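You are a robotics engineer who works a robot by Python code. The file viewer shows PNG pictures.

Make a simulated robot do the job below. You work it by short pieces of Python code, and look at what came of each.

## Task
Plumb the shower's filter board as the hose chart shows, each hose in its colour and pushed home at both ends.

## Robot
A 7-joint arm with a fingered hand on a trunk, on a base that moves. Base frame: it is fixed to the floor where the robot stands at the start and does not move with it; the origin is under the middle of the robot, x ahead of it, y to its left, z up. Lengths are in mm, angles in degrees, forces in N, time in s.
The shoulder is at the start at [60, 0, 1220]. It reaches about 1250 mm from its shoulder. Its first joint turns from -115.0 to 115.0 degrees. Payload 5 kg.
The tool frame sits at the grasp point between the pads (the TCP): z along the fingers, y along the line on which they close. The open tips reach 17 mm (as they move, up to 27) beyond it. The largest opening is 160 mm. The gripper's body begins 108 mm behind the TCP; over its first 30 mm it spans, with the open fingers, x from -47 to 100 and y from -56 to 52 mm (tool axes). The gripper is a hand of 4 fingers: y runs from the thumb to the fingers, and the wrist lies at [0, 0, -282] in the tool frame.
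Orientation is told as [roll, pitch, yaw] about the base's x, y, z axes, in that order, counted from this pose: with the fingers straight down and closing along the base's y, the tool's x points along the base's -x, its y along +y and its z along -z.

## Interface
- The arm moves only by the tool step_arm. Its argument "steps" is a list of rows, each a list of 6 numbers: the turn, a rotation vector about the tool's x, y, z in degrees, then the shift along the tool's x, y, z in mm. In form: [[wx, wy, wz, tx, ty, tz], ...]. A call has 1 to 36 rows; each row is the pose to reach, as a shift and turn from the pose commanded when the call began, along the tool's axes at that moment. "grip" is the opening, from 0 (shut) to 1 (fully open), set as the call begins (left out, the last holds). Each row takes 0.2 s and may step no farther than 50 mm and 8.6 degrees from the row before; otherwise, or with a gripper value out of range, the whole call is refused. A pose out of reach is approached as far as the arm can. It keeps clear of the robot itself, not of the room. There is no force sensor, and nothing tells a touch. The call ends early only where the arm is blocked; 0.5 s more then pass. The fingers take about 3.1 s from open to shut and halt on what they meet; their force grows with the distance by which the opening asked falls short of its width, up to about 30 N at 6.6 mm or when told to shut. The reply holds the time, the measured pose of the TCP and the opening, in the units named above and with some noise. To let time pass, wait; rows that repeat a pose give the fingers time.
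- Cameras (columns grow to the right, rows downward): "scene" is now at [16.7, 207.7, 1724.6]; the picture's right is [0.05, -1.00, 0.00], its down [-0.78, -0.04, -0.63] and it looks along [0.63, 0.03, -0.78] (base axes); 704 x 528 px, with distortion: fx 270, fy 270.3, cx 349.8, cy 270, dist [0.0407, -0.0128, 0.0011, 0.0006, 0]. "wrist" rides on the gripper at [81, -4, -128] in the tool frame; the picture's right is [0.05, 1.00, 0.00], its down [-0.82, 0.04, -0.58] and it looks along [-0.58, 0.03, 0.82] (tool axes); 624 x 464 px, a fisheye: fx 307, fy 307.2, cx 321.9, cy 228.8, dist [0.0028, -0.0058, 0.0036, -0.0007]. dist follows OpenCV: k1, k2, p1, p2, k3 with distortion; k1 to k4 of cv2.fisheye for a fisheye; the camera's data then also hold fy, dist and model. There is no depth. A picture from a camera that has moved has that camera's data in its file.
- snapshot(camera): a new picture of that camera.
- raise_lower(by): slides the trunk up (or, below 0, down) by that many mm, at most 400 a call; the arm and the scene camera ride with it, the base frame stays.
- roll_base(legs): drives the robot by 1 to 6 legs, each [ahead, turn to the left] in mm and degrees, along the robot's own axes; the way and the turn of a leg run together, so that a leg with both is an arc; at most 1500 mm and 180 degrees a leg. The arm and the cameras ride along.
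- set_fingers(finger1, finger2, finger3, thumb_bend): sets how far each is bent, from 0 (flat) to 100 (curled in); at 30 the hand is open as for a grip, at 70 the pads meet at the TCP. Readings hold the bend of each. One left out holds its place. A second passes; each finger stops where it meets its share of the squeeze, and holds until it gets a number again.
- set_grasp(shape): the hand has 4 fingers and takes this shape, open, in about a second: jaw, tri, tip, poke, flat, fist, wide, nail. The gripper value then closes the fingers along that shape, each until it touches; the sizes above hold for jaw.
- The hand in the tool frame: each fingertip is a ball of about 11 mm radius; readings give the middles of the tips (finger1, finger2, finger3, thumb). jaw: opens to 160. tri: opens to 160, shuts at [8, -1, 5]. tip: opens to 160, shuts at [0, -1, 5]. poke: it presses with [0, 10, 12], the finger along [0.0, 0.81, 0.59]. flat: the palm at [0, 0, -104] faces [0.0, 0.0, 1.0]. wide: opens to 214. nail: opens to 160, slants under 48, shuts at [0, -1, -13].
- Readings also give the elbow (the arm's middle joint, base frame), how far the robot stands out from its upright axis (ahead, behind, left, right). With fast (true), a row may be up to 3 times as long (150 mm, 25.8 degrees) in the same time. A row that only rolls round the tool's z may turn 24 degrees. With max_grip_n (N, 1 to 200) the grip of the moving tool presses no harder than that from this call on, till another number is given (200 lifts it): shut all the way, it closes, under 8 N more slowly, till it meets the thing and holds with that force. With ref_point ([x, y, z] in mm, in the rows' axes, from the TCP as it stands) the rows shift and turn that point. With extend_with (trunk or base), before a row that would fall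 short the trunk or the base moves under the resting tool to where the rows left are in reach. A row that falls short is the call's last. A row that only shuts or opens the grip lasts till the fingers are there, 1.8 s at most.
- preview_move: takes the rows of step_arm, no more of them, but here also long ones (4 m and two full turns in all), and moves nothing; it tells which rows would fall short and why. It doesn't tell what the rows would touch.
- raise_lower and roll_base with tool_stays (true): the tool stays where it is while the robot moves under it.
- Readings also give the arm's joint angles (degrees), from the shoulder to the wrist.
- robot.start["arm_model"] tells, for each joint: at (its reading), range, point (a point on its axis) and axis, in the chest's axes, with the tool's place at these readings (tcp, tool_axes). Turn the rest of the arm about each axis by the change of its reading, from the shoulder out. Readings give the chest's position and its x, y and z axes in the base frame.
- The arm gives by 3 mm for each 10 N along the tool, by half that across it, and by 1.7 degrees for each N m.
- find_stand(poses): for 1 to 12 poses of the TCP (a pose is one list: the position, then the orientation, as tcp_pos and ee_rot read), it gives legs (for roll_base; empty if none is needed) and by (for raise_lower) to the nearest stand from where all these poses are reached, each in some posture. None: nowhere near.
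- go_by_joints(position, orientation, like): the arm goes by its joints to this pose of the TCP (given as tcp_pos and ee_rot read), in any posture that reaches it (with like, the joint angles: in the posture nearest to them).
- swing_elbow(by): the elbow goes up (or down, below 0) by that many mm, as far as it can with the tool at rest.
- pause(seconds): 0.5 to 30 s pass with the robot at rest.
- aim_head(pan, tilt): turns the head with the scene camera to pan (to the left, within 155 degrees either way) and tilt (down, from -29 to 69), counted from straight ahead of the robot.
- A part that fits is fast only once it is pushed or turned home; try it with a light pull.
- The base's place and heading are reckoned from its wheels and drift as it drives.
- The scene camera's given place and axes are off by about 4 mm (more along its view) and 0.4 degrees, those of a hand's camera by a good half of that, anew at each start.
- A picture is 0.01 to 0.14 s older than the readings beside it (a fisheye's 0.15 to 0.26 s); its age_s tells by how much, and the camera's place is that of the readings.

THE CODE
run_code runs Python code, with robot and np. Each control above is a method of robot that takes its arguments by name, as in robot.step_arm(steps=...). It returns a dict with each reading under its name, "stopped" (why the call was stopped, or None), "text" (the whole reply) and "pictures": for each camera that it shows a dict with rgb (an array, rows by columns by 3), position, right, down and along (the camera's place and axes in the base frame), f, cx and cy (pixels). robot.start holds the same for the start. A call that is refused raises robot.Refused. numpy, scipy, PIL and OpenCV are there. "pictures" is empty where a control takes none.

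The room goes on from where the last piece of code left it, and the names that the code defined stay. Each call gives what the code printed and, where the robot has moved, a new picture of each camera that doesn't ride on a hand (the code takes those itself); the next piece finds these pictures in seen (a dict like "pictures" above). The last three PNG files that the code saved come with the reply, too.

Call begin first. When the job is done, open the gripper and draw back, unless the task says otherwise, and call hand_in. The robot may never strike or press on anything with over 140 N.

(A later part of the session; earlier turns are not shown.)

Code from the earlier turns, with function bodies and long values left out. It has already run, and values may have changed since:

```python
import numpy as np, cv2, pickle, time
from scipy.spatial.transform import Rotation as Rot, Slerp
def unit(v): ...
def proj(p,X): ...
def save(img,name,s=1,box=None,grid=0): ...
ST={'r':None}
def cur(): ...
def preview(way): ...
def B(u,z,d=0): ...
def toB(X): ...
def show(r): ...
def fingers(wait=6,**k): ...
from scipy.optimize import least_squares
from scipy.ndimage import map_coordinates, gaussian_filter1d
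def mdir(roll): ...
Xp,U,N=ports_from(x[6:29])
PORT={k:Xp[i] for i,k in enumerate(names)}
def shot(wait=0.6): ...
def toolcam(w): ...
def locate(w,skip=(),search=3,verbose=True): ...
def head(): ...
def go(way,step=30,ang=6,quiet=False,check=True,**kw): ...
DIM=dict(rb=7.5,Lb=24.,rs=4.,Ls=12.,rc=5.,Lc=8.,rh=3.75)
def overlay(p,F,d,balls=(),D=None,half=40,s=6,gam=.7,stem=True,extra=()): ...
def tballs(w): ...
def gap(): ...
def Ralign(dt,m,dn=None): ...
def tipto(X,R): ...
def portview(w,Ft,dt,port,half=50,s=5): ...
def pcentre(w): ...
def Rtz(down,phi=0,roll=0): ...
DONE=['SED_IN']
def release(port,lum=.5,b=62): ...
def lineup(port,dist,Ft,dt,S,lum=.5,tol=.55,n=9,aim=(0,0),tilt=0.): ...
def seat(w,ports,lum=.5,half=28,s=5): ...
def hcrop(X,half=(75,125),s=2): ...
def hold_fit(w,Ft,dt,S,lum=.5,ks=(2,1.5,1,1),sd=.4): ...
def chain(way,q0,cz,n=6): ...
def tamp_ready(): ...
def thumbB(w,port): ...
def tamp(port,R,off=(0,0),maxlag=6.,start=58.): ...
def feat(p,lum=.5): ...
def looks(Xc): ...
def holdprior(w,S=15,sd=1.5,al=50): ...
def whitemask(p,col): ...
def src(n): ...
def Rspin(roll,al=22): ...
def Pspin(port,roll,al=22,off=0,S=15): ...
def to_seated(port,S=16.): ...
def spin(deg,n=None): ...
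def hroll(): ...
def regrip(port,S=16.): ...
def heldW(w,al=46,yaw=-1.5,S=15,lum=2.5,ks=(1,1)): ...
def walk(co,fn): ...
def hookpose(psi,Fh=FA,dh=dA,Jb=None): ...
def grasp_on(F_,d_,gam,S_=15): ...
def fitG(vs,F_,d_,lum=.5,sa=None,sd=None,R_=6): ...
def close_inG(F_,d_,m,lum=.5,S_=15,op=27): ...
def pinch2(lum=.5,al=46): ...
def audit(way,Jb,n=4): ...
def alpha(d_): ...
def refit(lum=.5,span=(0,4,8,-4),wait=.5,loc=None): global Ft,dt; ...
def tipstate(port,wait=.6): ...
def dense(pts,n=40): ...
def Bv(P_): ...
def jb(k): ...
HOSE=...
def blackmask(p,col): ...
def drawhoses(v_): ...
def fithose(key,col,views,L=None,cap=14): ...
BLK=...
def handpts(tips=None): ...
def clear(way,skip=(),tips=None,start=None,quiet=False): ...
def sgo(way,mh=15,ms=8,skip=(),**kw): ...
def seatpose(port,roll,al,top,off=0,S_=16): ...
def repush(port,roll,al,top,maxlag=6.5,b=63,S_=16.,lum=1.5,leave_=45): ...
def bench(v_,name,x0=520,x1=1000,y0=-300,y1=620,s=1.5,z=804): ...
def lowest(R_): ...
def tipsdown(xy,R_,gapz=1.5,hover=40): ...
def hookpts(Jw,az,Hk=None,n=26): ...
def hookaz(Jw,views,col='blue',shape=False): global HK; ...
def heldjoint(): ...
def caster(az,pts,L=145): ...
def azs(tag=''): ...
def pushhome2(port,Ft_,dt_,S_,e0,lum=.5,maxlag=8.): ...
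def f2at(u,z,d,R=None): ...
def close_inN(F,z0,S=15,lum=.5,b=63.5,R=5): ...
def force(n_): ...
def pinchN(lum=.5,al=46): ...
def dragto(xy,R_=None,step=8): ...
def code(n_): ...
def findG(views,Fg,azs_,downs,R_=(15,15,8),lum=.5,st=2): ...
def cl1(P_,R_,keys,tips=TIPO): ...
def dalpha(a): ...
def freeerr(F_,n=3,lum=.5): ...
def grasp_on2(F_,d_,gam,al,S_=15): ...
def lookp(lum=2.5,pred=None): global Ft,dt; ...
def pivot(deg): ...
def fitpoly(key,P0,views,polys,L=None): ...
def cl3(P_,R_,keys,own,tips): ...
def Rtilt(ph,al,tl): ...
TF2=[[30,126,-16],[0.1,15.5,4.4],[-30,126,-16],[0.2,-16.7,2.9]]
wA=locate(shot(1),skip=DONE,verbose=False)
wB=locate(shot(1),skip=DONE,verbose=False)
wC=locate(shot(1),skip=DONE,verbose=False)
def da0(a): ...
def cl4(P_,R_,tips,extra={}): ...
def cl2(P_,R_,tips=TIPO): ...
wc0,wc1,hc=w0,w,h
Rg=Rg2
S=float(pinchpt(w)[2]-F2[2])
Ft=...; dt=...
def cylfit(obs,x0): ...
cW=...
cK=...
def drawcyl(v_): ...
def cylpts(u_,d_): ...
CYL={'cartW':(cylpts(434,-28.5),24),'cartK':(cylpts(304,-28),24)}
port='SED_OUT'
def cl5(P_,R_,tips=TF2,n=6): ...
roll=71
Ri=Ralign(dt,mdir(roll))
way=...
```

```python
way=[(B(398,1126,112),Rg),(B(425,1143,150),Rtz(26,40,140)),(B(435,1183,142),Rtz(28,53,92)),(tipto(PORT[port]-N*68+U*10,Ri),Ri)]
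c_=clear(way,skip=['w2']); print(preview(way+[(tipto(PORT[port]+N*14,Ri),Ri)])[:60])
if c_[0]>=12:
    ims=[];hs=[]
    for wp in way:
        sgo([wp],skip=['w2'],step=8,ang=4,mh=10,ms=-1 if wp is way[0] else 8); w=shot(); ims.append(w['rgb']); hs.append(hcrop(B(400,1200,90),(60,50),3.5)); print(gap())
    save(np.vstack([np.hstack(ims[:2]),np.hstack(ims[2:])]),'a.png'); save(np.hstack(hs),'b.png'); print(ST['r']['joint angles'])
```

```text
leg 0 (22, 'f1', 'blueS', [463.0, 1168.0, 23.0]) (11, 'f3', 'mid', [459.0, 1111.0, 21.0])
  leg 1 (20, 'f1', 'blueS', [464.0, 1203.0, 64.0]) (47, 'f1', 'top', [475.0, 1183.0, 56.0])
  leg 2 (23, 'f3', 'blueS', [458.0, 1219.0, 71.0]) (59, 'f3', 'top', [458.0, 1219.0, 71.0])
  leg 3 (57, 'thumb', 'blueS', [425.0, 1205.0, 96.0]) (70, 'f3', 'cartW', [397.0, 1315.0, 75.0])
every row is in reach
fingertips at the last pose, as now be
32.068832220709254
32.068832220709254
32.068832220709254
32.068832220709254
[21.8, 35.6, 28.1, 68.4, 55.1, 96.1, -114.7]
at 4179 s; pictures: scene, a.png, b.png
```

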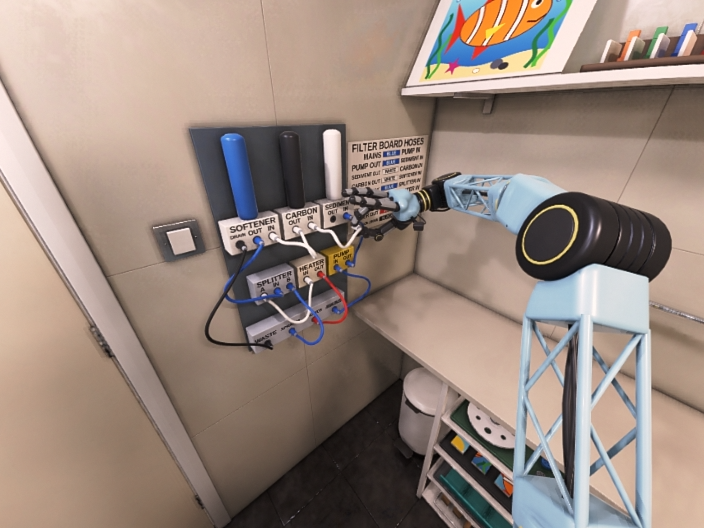

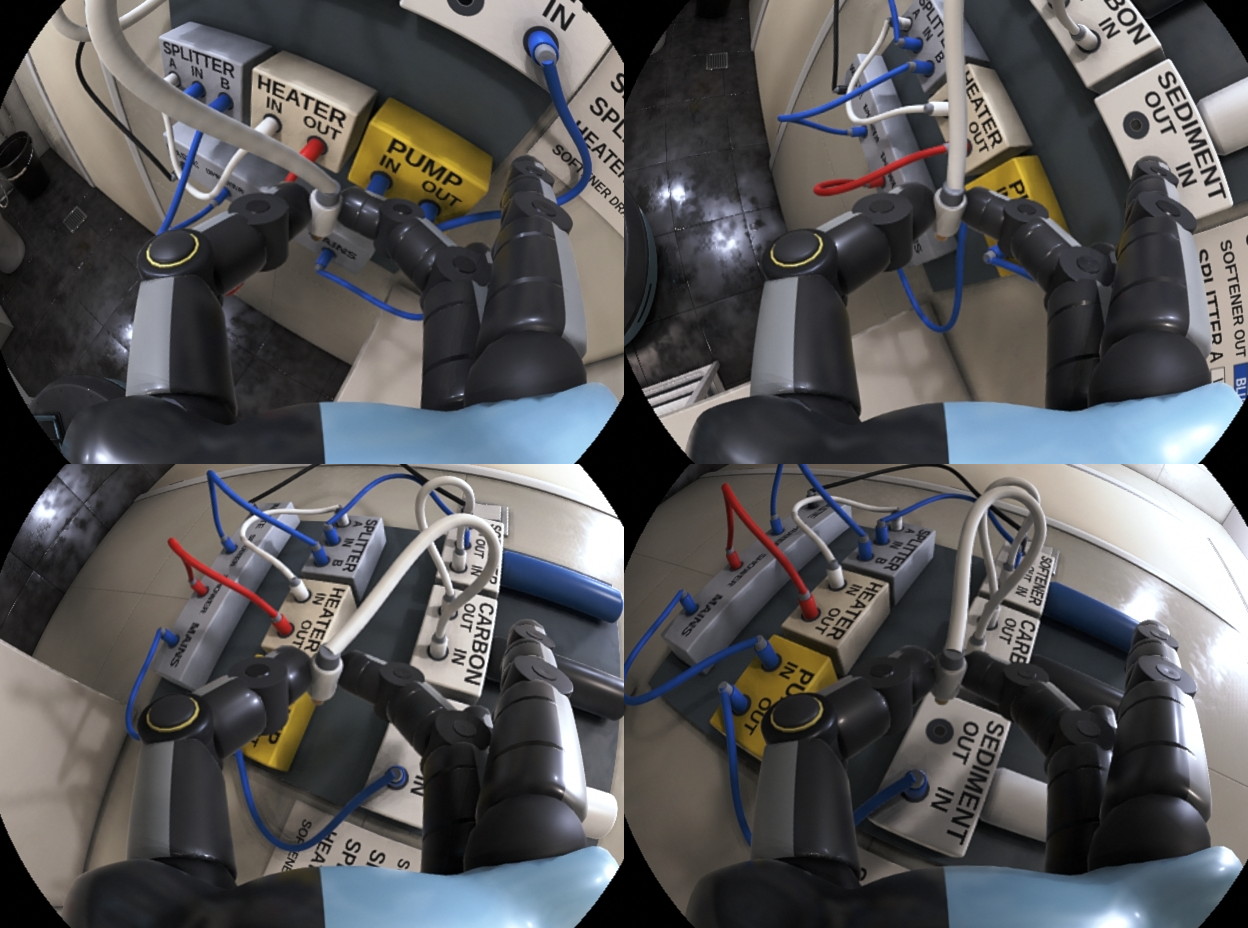

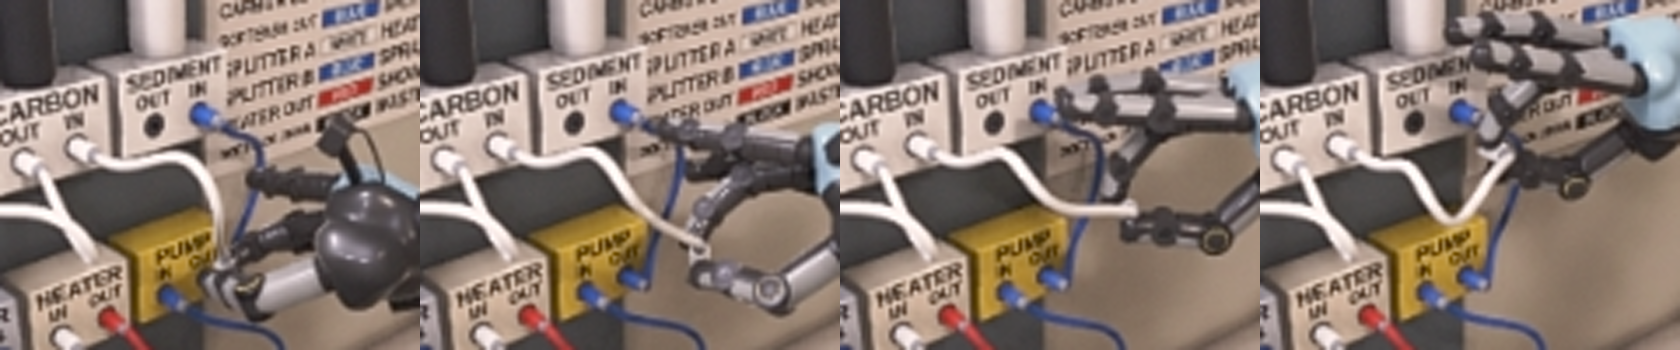

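```python
fingers(finger1=0,finger3=0); fingers(finger1=0,finger3=0); show(ST['r'])
w=shot(); Ft,dt=heldW(w,66,S=S,lum=2.5,ks=(1.2,1,1)); im0=overlay(toolcam(w),Ft,dt,tballs(w),half=45,s=5)
Ri=Ralign(dt,mdir(roll)); tipt=Ft+14*dt
for dep in (-20,0,14): print(dep,cl5(tipto(PORT[port]+N*dep,Ri),Ri,ST['r']['fingertips']))
print(preview([(tipto(PORT[port]-N*20,Ri),Ri),(tipto(PORT[port]+N*22,Ri),Ri)])[:80])
save(im0,'b.png'); save(w['rgb'],'a.png',1.3)
```

```text
fingers 128.9 [3.0, 68.0, 0.0, 67.0] [[30.3, 122.7, -12.6], [0.0, 15.5, 5.6], [-30.1, 126.0, -16.1], [0.0, -16.5, 3.5]]
fit F [-13.03  -0.85   9.47] d [-0.915, -0.09, 0.394] n 47 med px 0.227 {}
   alpha 66.7 yaw -5.1 s -14.0 off [-0.25 -0.43 -0.67] gap 32.1 tip [-25.83  -2.11  14.98]
-20 [(21, 'thumb', 'SED_IN'), (22, 'thumb', 'blueS'), (34, 'thumb', 'top'), (37, 'f2', 'top'), (37, 'f3', 'cartW'), (42, 'f3', 'cartW')]
0 [(9, 'thumb', 'SED_IN'), (11, 'thumb', 'blueS'), (14, 'thumb', 'top'), (17, 'f2', 'top'), (18, 'f3', 'cartW'), (22, 'f3', 'cartW')]
14 [(0, 'thumb', 'top'), (3, 'f2', 'top'), (3, 'thumb', 'blueS'), (4, 'f3', 'cartW'), (6, 'thumb', 'SED_IN'), (9, 'f3', 'cartW')]
every row is in reach
fingertips at the last pose, as now bent (base frame): [[4
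at 4184 s; pictures: scene, b.png, a.png
```

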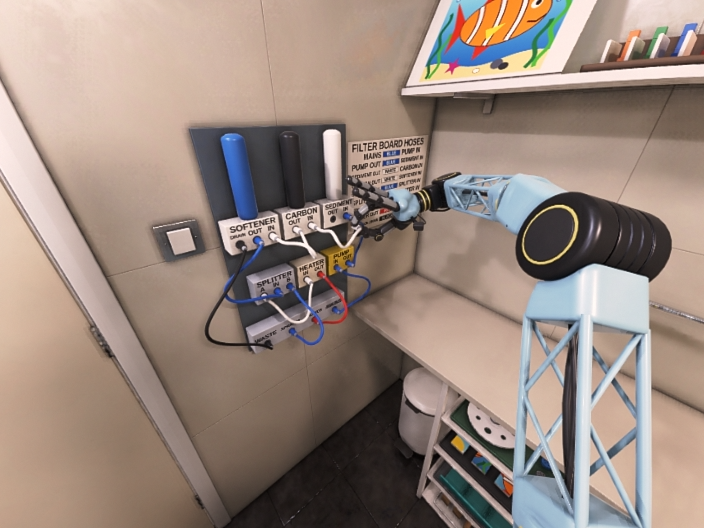

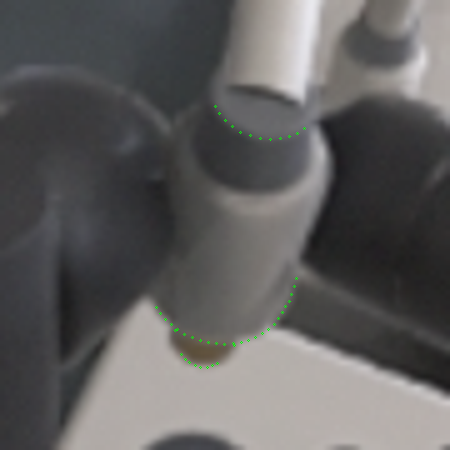

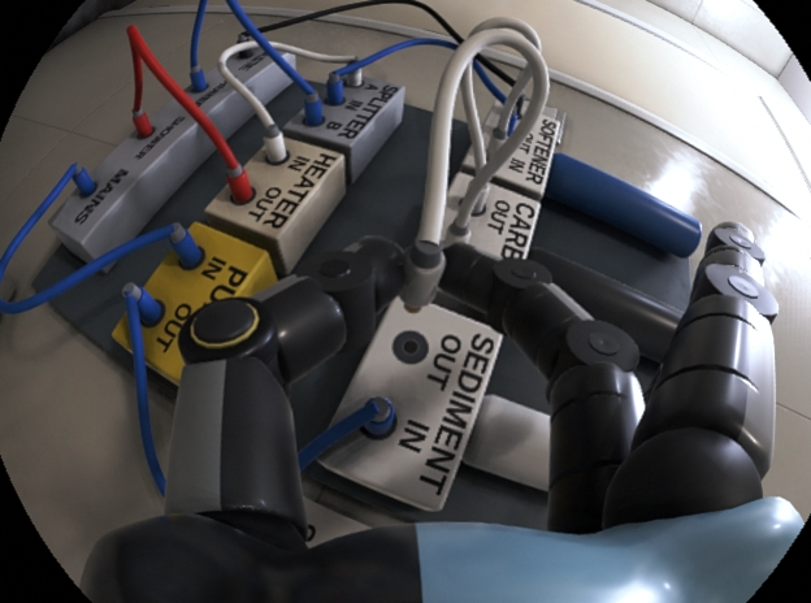

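```python
sgo([(tipto(PORT[port]-N*20,Ri),Ri)],skip=['w2'],step=8,ang=3)
w,Ft,dt,e=lineup(port,12,Ft,dt,S,lum=2.5,tol=1.); im1=portview(w,Ft,dt,port,half=45,s=5)
w,Ft,dt,e=lineup(port,3,Ft,dt,S,lum=2.5,aim=(0.1,.1),tol=.6); print(alpha(dt),np.degrees(np.arcsin(dt[1])),(Ft-pcentre(w))@dt)
print(cl5(cur()[0]+N*(14+e[2]),cur()[1],ST['r']['fingertips']))
save(np.hstack([im1,portview(w,Ft,dt,port,half=45,s=5)]),'b.png'); save(w['rgb'],'a.png',1.3); save(hcrop(B(420,1270,30),(60,50),6),'c.png')
```

```text
tip [ 0.05  0.19 17.18] ang [ 0.66 -0.65] ports 0.5 gap 32.1
  tip [ 1.09  0.06 13.16] ang [ 1.2 -0.5] ports 0.5 gap 32.1
  tip [-0.29  0.07 12.44] ang [ 0.27 -0.3 ] ports 0.5 gap 32.1
  tip [-0.3   0.06 12.44] ang [ 0.29 -0.34] ports 0.5 gap 32.1
  tip [-0.21  0.06  3.81] ang [ 0.21 -0.11] ports 0.5 gap 32.1
67.5183134897682 -5.818020282756278 14.69197984743629
[(1, 'thumb', 'top'), (3, 'thumb', 'blueS'), (4, 'f2', 'top'), (6, 'f3', 'cartW'), (6, 'thumb', 'SED_IN'), (10, 'f3', 'cartW')]
at 4191 s; pictures: scene, b.png, a.png, c.png
```

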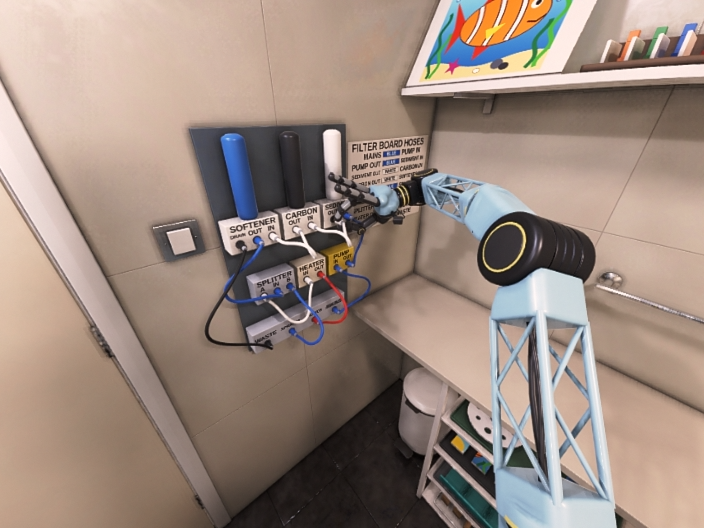

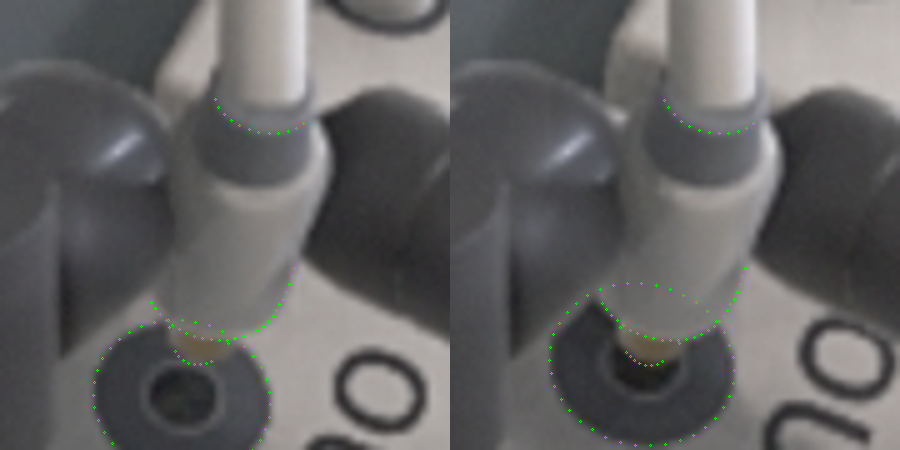

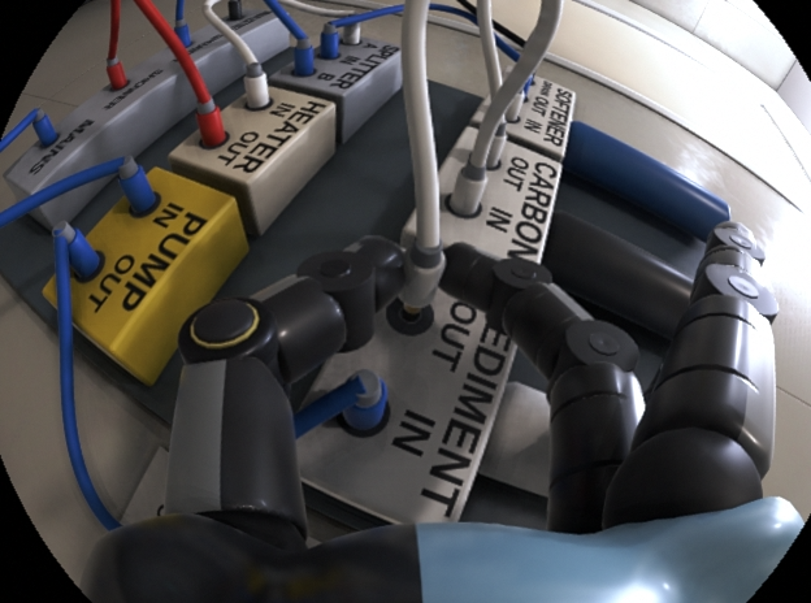

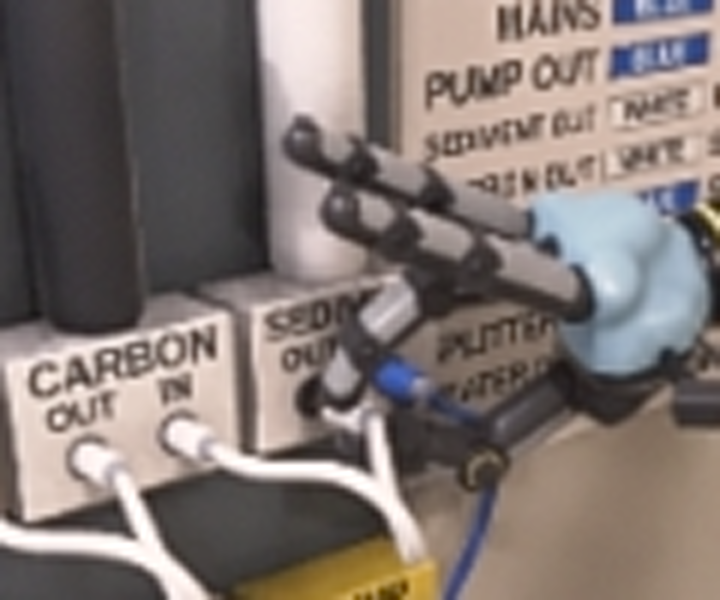

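```python
ok,w,Ft,dt,lag=pushhome2(port,Ft,dt,S,e[2],2.5); print(ok,lag); show(ST['r']); save(w['rgb'],'b.png',1.3)
```

```text
cmd 3.0 lag 0.1 hand [0.39 0.41 0.91] seen [0.43 0.54 0.87] ang [0.3  0.09] gap 32.1 np None
  cmd 6.0 lag -0.4 hand [ 0.11  0.86 -2.54] seen [ 0.27  0.89 -2.58] ang [ 0.45 -0.1 ] gap 32.1 np None
  cmd 9.0 lag 0.4 hand [ 0.48  0.9  -4.81] seen [ 0.89  0.9  -4.82] ang [ 0.71 -0.14] gap 32.1 np None
  cmd 12.0 lag 1.1 hand [ 1.34 -0.04 -7.08] seen [ 1.47  0.22 -7.12] ang [0.28 0.11] gap 32.1 np None
  cmd 15.0 lag 0.8 hand [  0.78   0.4  -10.37] seen [  0.55   0.71 -10.38] ang [-0.14  0.12] gap 32.1 np None
  cmd 17.2 lag 3.2 hand [  0.18   0.27 -10.15] seen [ -0.12   0.61 -10.19] ang [-0.22  0.26] gap 32.1 np None
  cmd 19.4 lag 3.3 hand [  0.73   0.3  -12.24] seen [  0.31   0.66 -12.35] ang [-0.13  0.03] gap 32.1 np None
  cmd 21.6 lag 2.5 hand [  0.96   0.52 -15.29] seen [  0.3    0.85 -15.21] ang [-0.58 -0.08] gap 32.1 np None
  cmd 23.8 lag 4.9 hand [  1.29   1.33 -15.11] seen [  0.34   1.67 -15.05] ang [-1.06 -0.32] gap 32.1 np None
  cmd 26.0 lag 6.7 hand [  1.06   0.72 -15.53] seen [  0.25   0.64 -15.49] ang [-1.1  -0.74] gap 32.1 np None
  cmd 28.2 lag 8.9 hand [  0.55   0.65 -15.52] seen [ -0.64   0.75 -15.5 ] ang [-1.4  -0.56] gap 32.1 np None
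  cmd 17.5 lag -0.9 hand [  0.94   0.52 -14.62] seen [  0.89   1.06 -14.62] ang [-0.03  1.  ] gap 32.1 np None
  pull test: fast 0.9
  cmd 24.4 lag 4.8 hand [  1.21   0.3  -15.81] seen [  1.04   0.41 -15.89] ang [-0.18  0.26] gap 32.3 np None
True 4.809125202070685
fingers 132.0 [0.0, 68.0, 0.0, 67.0] [[29.4, 125.7, -14.7], [-0.1, 14.4, 6.2], [-30.1, 126.0, -16.1], [0.0, -17.8, 3.3]]
at 4206 s; pictures: scene, a.png, b.png
```

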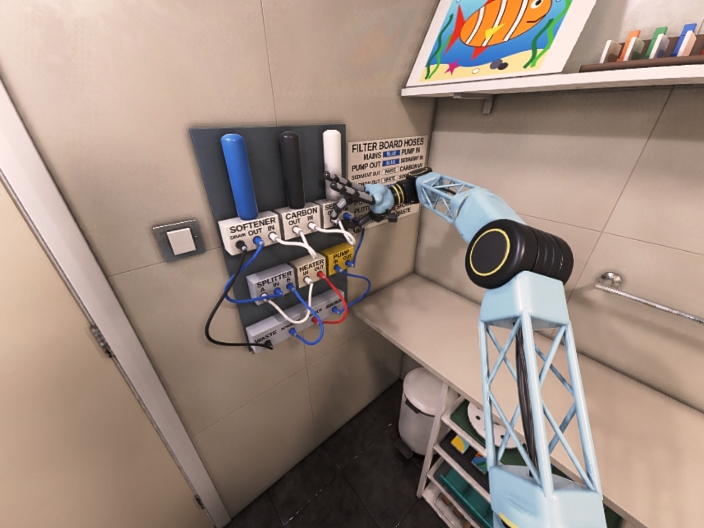

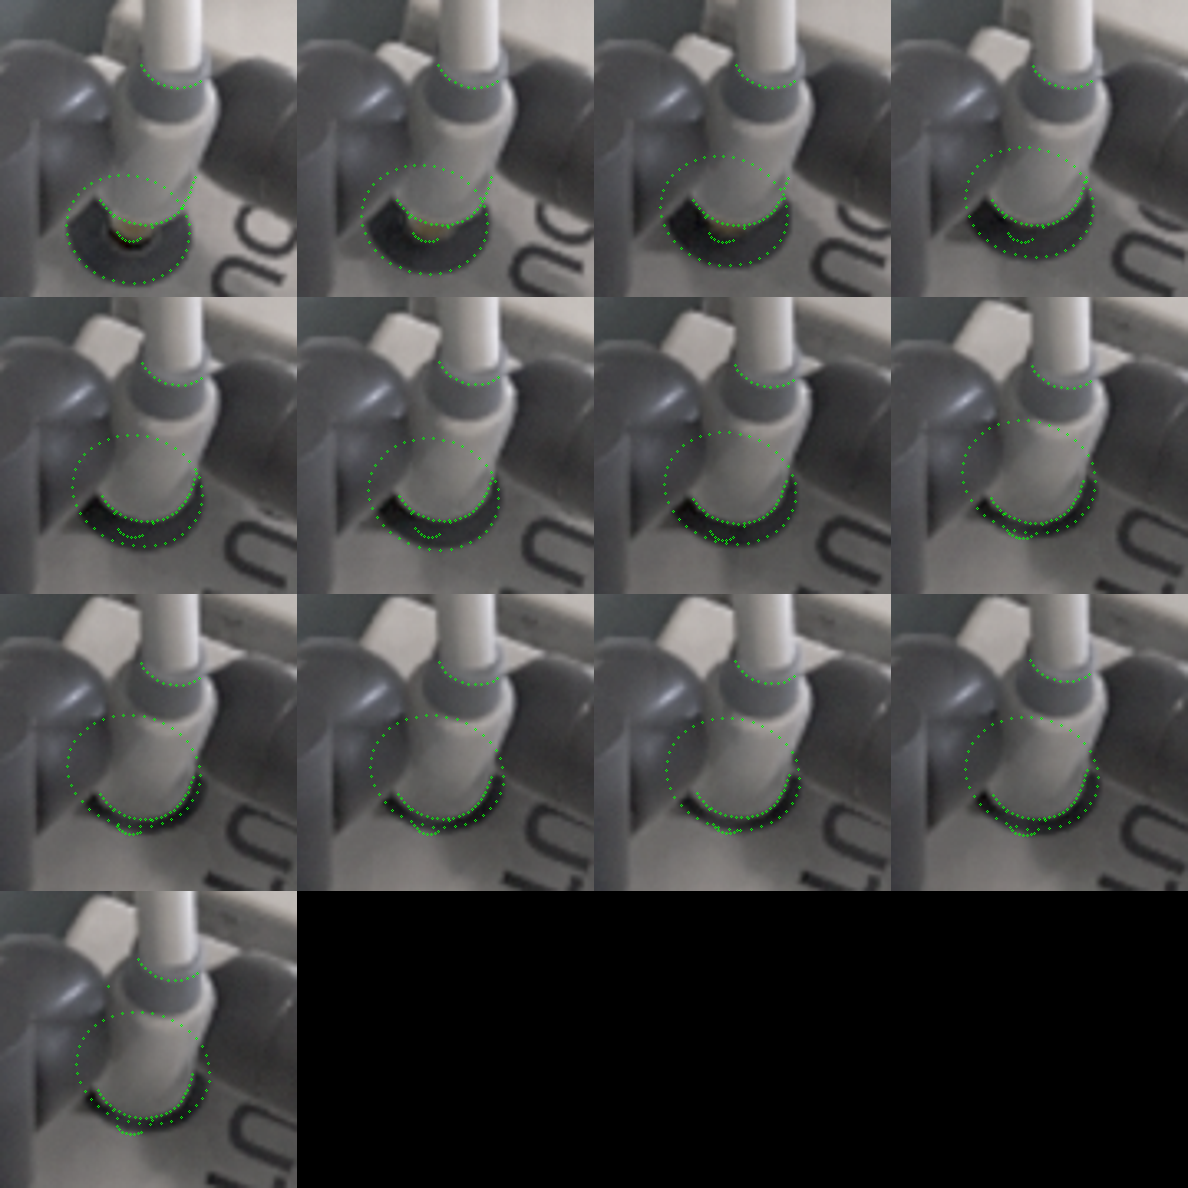

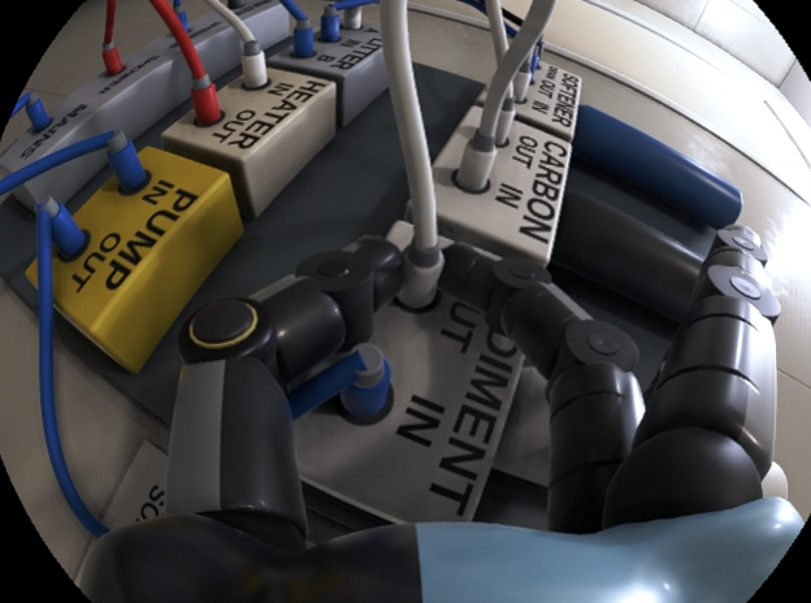

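```python
im=release(port,1.5,b=63)
p_,R_=cur(); tp=ST['r']['fingertips']
for dp in (-N*12,-N*22+mdir(roll)*6,-N*36+mdir(roll)*22,-N*60+mdir(roll)*45): print(cl5(p_+dp,R_,tp,4))
go([(p_-N*12,R_),(p_-N*22+mdir(roll)*6,R_),(p_-N*36+mdir(roll)*22,R_)],step=4,quiet=True)
wa=locate(shot(1),skip=DONE,verbose=False)
go([(p_-N*60+mdir(roll)*45,R_)],step=8,quiet=True); fingers(finger2=35,thumb_bend=35)
wb=locate(shot(1),skip=DONE,verbose=False)
save(np.hstack([wa['rgb'],wb['rgb']]),'a.png',1.3)
save(np.vstack([seat(wa,['SED_OUT','CARB_IN','SED_IN'],s=6),seat(wb,['SED_OUT','CARB_IN','SED_IN'],s=6)]),'b.png')
```

```text
seated front face [ 0.1   0.22 -1.34] ang [ 0.07 -1.58]
[(11, 'thumb', 'top'), (13, 'f2', 'top'), (14, 'f3', 'cartW'), (15, 'thumb', 'blueS')]
[(19, 'thumb', 'top'), (20, 'thumb', 'blueS'), (22, 'thumb', 'SED_IN'), (23, 'f2', 'top')]
[(16, 'thumb', 'SED_IN'), (19, 'thumb', 'blueS'), (30, 'thumb', 'top'), (34, 'f3', 'cartW')]
[(25, 'thumb', 'SED_IN'), (25, 'thumb', 'blueS'), (54, 'thumb', 'top'), (57, 'f3', 'cartW')]
SED_OUT front face [ 0.1 -0.2 -0.4] ang [ 2.  -2.6] view angle 34
CARB_IN front face [ 0.1 -0.  -4.7] ang [13.9  1.3] view angle 48
SED_IN front face [ 0.   0.2 -0.7] ang [ 0.3 -0.7] view angle 21
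SED_OUT front face [ 0.1 -0.1 -2.4] ang [4.7 1.8] view angle 36
CARB_IN front face [ 0.1  0.  -5.9] ang [10.4  3.6] view angle 48
SED_IN front face [ 0.1 -0.2 -1.5] ang [1.9 1.2] view angle 25
at 4217 s; pictures: scene, a.png, b.png
```

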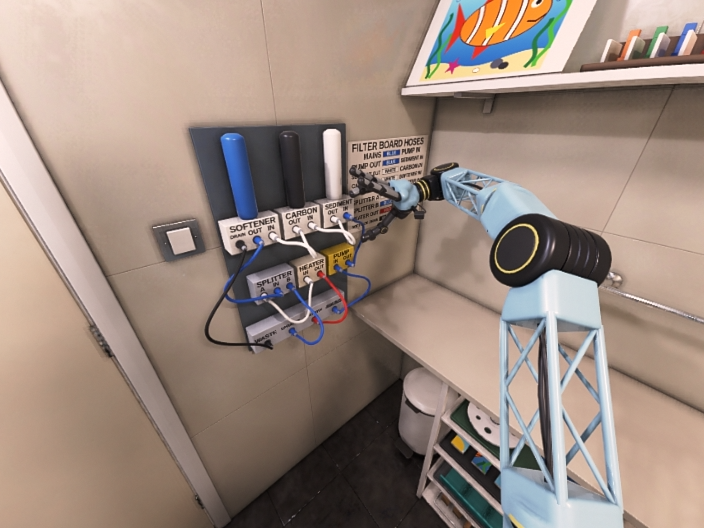

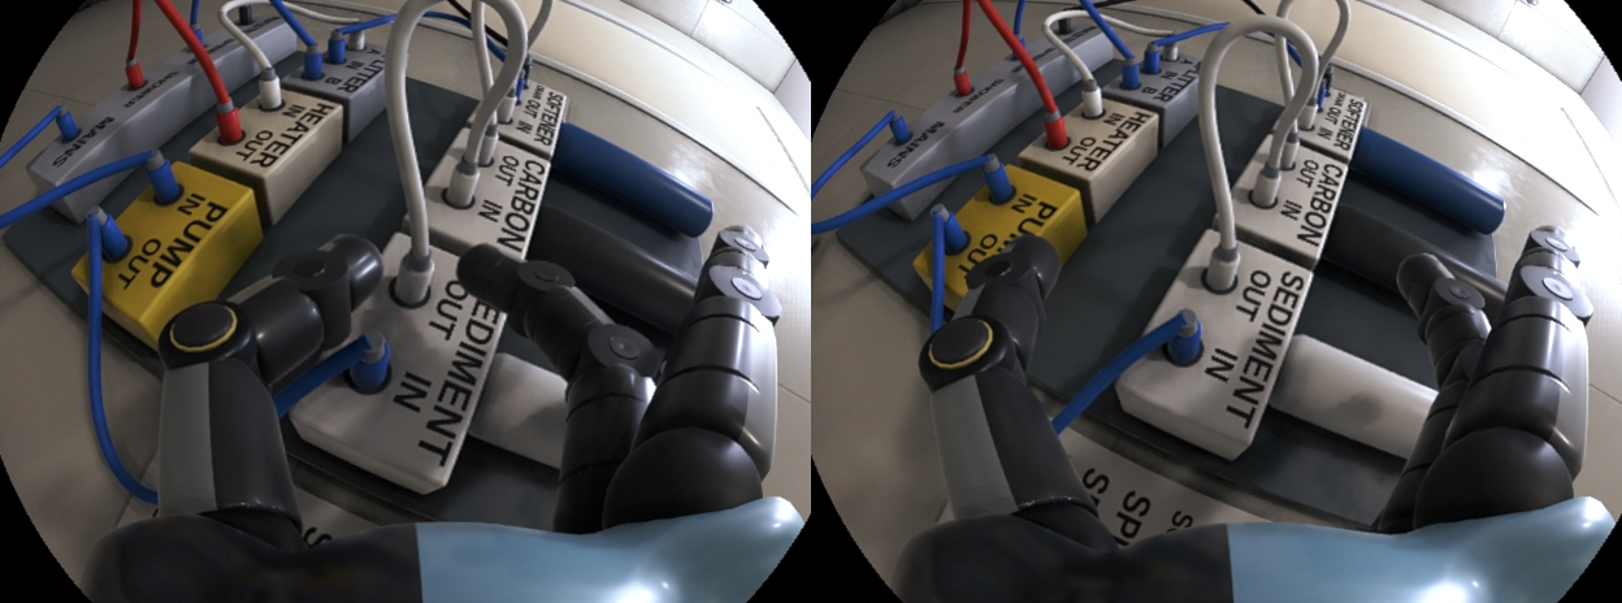

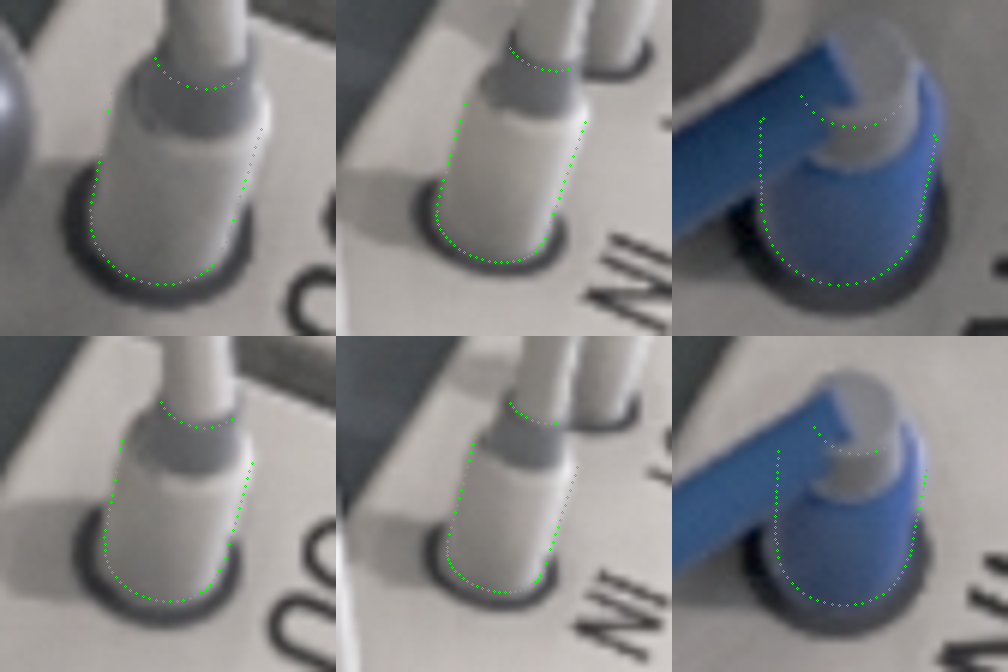

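```python
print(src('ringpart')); print(DIM)
h=head()
fitpoly('w2',[[329,1220,32],[329,1222,62],[338,1226,100],[355,1222,132],[375,1200,138],[392,1192,105],[402,1205,65],[409,1220,32]],[wa,wb],
 [[(361,118),(370,95),(392,65),(402,35),(395,5),(370,-12),(335,-10),(312,15),(303,55),(308,105),(319,150),(324,195)],
  [(358,122),(363,100),(376,75),(383,50),(375,27),(348,17),(322,25),(307,52),(305,95),(313,140),(322,170),(323,190)]])
p_,R_=cur()
way=[(B(500,1270,150),R_),(B(510,1270,210),Rtz(40,25,40)),(B(480,1290,200),Rtz(50,0,0))]
clear(way); sgo(way,step=15,ang=5); fingers(finger2=5,thumb_bend=5)
w=shot(1); save(w['rgb'][::-1,::-1].copy(),'a.png',2)
```

```text
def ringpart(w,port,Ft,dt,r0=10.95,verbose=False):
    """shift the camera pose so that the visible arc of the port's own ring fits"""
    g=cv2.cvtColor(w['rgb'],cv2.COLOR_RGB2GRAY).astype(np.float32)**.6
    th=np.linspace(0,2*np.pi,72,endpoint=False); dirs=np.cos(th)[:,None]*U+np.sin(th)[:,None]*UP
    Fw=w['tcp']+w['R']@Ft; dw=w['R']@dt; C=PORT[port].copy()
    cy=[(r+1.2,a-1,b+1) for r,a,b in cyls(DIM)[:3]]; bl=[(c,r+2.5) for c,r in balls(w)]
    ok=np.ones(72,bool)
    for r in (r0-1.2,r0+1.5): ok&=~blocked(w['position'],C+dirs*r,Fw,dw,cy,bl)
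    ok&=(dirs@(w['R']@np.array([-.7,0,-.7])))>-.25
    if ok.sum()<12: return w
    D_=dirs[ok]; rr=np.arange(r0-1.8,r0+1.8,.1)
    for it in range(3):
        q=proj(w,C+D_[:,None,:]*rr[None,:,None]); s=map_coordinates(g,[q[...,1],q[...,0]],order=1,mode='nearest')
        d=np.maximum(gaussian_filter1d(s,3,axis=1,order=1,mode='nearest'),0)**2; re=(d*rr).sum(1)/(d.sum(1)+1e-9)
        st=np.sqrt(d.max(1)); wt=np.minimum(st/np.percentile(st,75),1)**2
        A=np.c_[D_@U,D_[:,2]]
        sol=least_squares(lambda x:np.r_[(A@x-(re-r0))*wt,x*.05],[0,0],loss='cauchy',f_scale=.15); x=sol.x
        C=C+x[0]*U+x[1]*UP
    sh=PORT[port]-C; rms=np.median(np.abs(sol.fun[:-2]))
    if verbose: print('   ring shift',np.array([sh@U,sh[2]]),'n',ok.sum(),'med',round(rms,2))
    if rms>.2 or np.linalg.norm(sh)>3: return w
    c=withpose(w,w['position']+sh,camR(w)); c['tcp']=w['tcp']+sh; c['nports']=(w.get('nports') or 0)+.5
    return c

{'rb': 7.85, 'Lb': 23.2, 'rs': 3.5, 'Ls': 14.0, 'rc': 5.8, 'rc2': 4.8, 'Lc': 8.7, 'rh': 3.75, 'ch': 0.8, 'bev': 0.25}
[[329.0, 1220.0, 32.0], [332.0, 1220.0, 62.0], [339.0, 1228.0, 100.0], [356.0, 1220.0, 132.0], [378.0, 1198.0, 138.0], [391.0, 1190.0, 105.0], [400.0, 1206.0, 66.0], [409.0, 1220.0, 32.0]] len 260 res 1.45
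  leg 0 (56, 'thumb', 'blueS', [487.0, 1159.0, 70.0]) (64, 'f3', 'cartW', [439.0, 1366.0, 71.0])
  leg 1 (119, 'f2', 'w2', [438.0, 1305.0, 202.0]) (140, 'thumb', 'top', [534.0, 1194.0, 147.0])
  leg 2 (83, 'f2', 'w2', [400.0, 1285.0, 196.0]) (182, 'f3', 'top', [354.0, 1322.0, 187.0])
at 4227 s; pictures: scene, a.png
```

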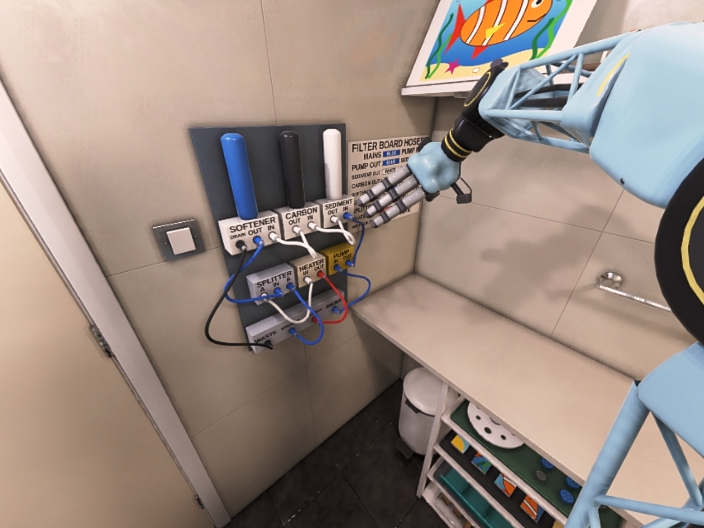

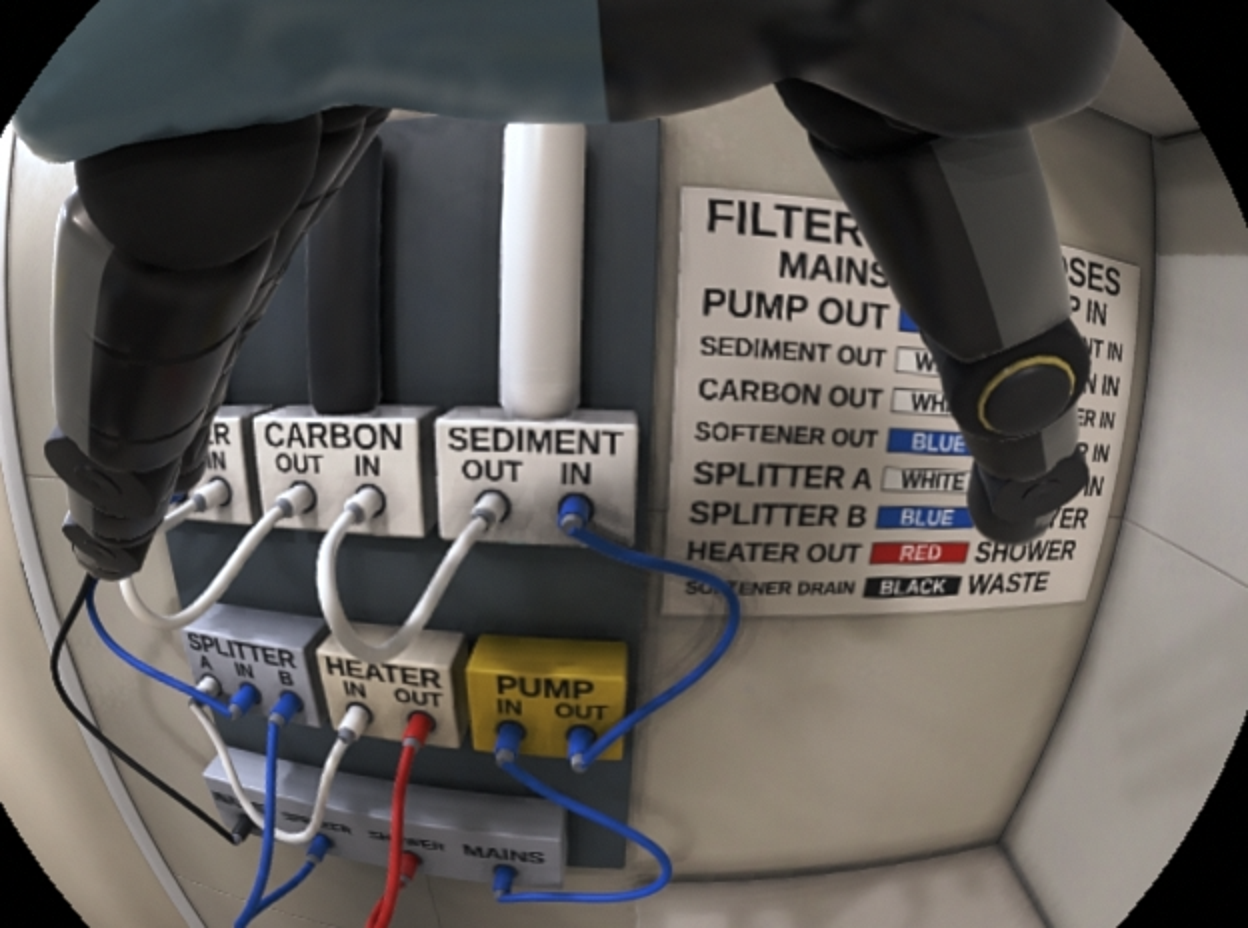

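```python
def gauge(w,k,show=True):
    P=PORT[k]; c=w['position']-P; ct=c-N*(c@N); tan=np.linalg.norm(ct)/(-c@N); a=unit(ct); b=np.cross(a,N)
    img=w['rgb'].astype(np.float32)**.6
    def samp(X):
        q=proj(w,X); return np.stack([map_coordinates(img[...,i],[q[...,1],q[...,0]],order=3,mode='nearest') for i in range(3)],-1)
    def edge(C,r0,ths,dr=1.0):
        D_=np.cos(ths)[:,None]*a+np.sin(ths)[:,None]*b
        return samp(C+D_*(r0+dr/2))-samp(C+D_*(r0-dr/2))
    # ring
    ths=np.radians(np.arange(-100,101,8)); xs=np.arange(-3.5,3.6,.25)
    D_=np.cos(ths)[:,None]*a+np.sin(ths)[:,None]*b
    Cs=P+xs[:,None,None]*a+xs[None,:,None]*b
    sc=(samp(Cs[:,:,None]+D_*11.6)-samp(Cs[:,:,None]+D_*10.3)).sum(-1).clip(0,None)**.5
    sc=sc.mean(-1); i,j=np.unravel_index(sc.argmax(),sc.shape); C=Cs[i,j]
    ths=np.radians(np.arange(-45,46,7.5)); D_=np.cos(ths)[:,None]*a+np.sin(ths)[:,None]*b
    def prof(r0,ss): return np.array([(samp(C+a*s_+D_*(r0+.5))-samp(C+a*s_+D_*(r0-.5))).mean(0) for s_ in ss])
    s1=np.arange(-1.2,1.21,.05); o=s1[prof(10.95,s1).sum(1).argmax()]
    s2=np.arange(-5,1.3,.05)+o; p_=prof(7.7,s2); col=HCOL[k]
    sig={'w':-p_.sum(1),'b':-(p_[:,2]-p_[:,0]),'r':-(p_[:,0]-p_[:,2]),'k':np.abs(p_.sum(1))}[col]
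    s=s2[sig.argmax()]-o; g=-s/tan
    t=np.arange(-17,17,.15); X=C+a*o+a*t[:,None,None]+b*t[None,:,None]; im=samp(X); im=(255*(im/im.max()).clip(0,1)**1.1).astype(np.uint8).copy()
    for r0,cl in ((10.95,(255,255,0)),(7.7,(0,255,0))):
        for th in np.radians(np.arange(-90,91,15)): im[int(round((17+r0*np.cos(th))/.15)),int(round((17+r0*np.sin(th))/.15))]=cl
    cv2.putText(im,'%s %.1f'%(k,g),(2,14),0,.5,(255,0,255),1); cv2.putText(im,'%.0f deg %.0f mm'%(np.degrees(np.arctan(tan)),np.linalg.norm(c)),(2,222),0,.4,(255,0,255),1)
    print('%-9s gap %.1f  view %.0f deg, %.0f mm, ring shift %.1f'%(k,g,np.degrees(np.arctan(tan)),np.linalg.norm(c),np.linalg.norm(C+a*o-P))); return im
HCOL=dict(PUMP_OUT='b',SED_IN='b',MAINS='b',PUMP_IN='b',DRAIN='k',WASTE='k',SPL_A='w',HEAT_IN='w',HEAT_OUT='r',SHOWER='r',SOFT_OUT='b',SPL_IN='b',SPL_B='b',SPRAYER='b',CARB_OUT='w',SOFT_IN='w',SED_OUT='w',CARB_IN='w')
rows=[];full=[]
Rv=Rtz(70,0,0)
for q,ks in (((400,1340,110),['CARB_OUT','CARB_IN','SED_OUT','SED_IN']),((215,1340,110),['DRAIN','SOFT_OUT','SOFT_IN','CARB_OUT'])):
    sgo([(B(q[0],q[1],190),Rv),(B(*q),Rv)] if q[0]==400 else [(B(*q),Rv)],step=15,mh=30,ms=30); w=shot(1); full.append(w['rgb']); rows.append(np.hstack([gauge(w,k) for k in ks]))
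save(np.vstack(rows),'a.png',1.5); save(np.hstack(full),'b.png',1.2)
```

```text
CARB_OUT  gap -0.3  view 47 deg, 336 mm, ring shift 1.1
CARB_IN   gap -0.5  view 45 deg, 321 mm, ring shift 1.0
SED_OUT   gap -0.8  view 43 deg, 312 mm, ring shift 0.9
SED_IN    gap -1.3  view 44 deg, 317 mm, ring shift 0.8
DRAIN     gap 3.7  view 46 deg, 325 mm, ring shift 0.6
SOFT_OUT  gap 0.5  view 44 deg, 315 mm, ring shift 0.5
SOFT_IN   gap -0.8  view 43 deg, 311 mm, ring shift 0.4
CARB_OUT  gap -0.8  view 44 deg, 317 mm, ring shift 0.7
at 4236 s; pictures: scene, a.png, b.png
```

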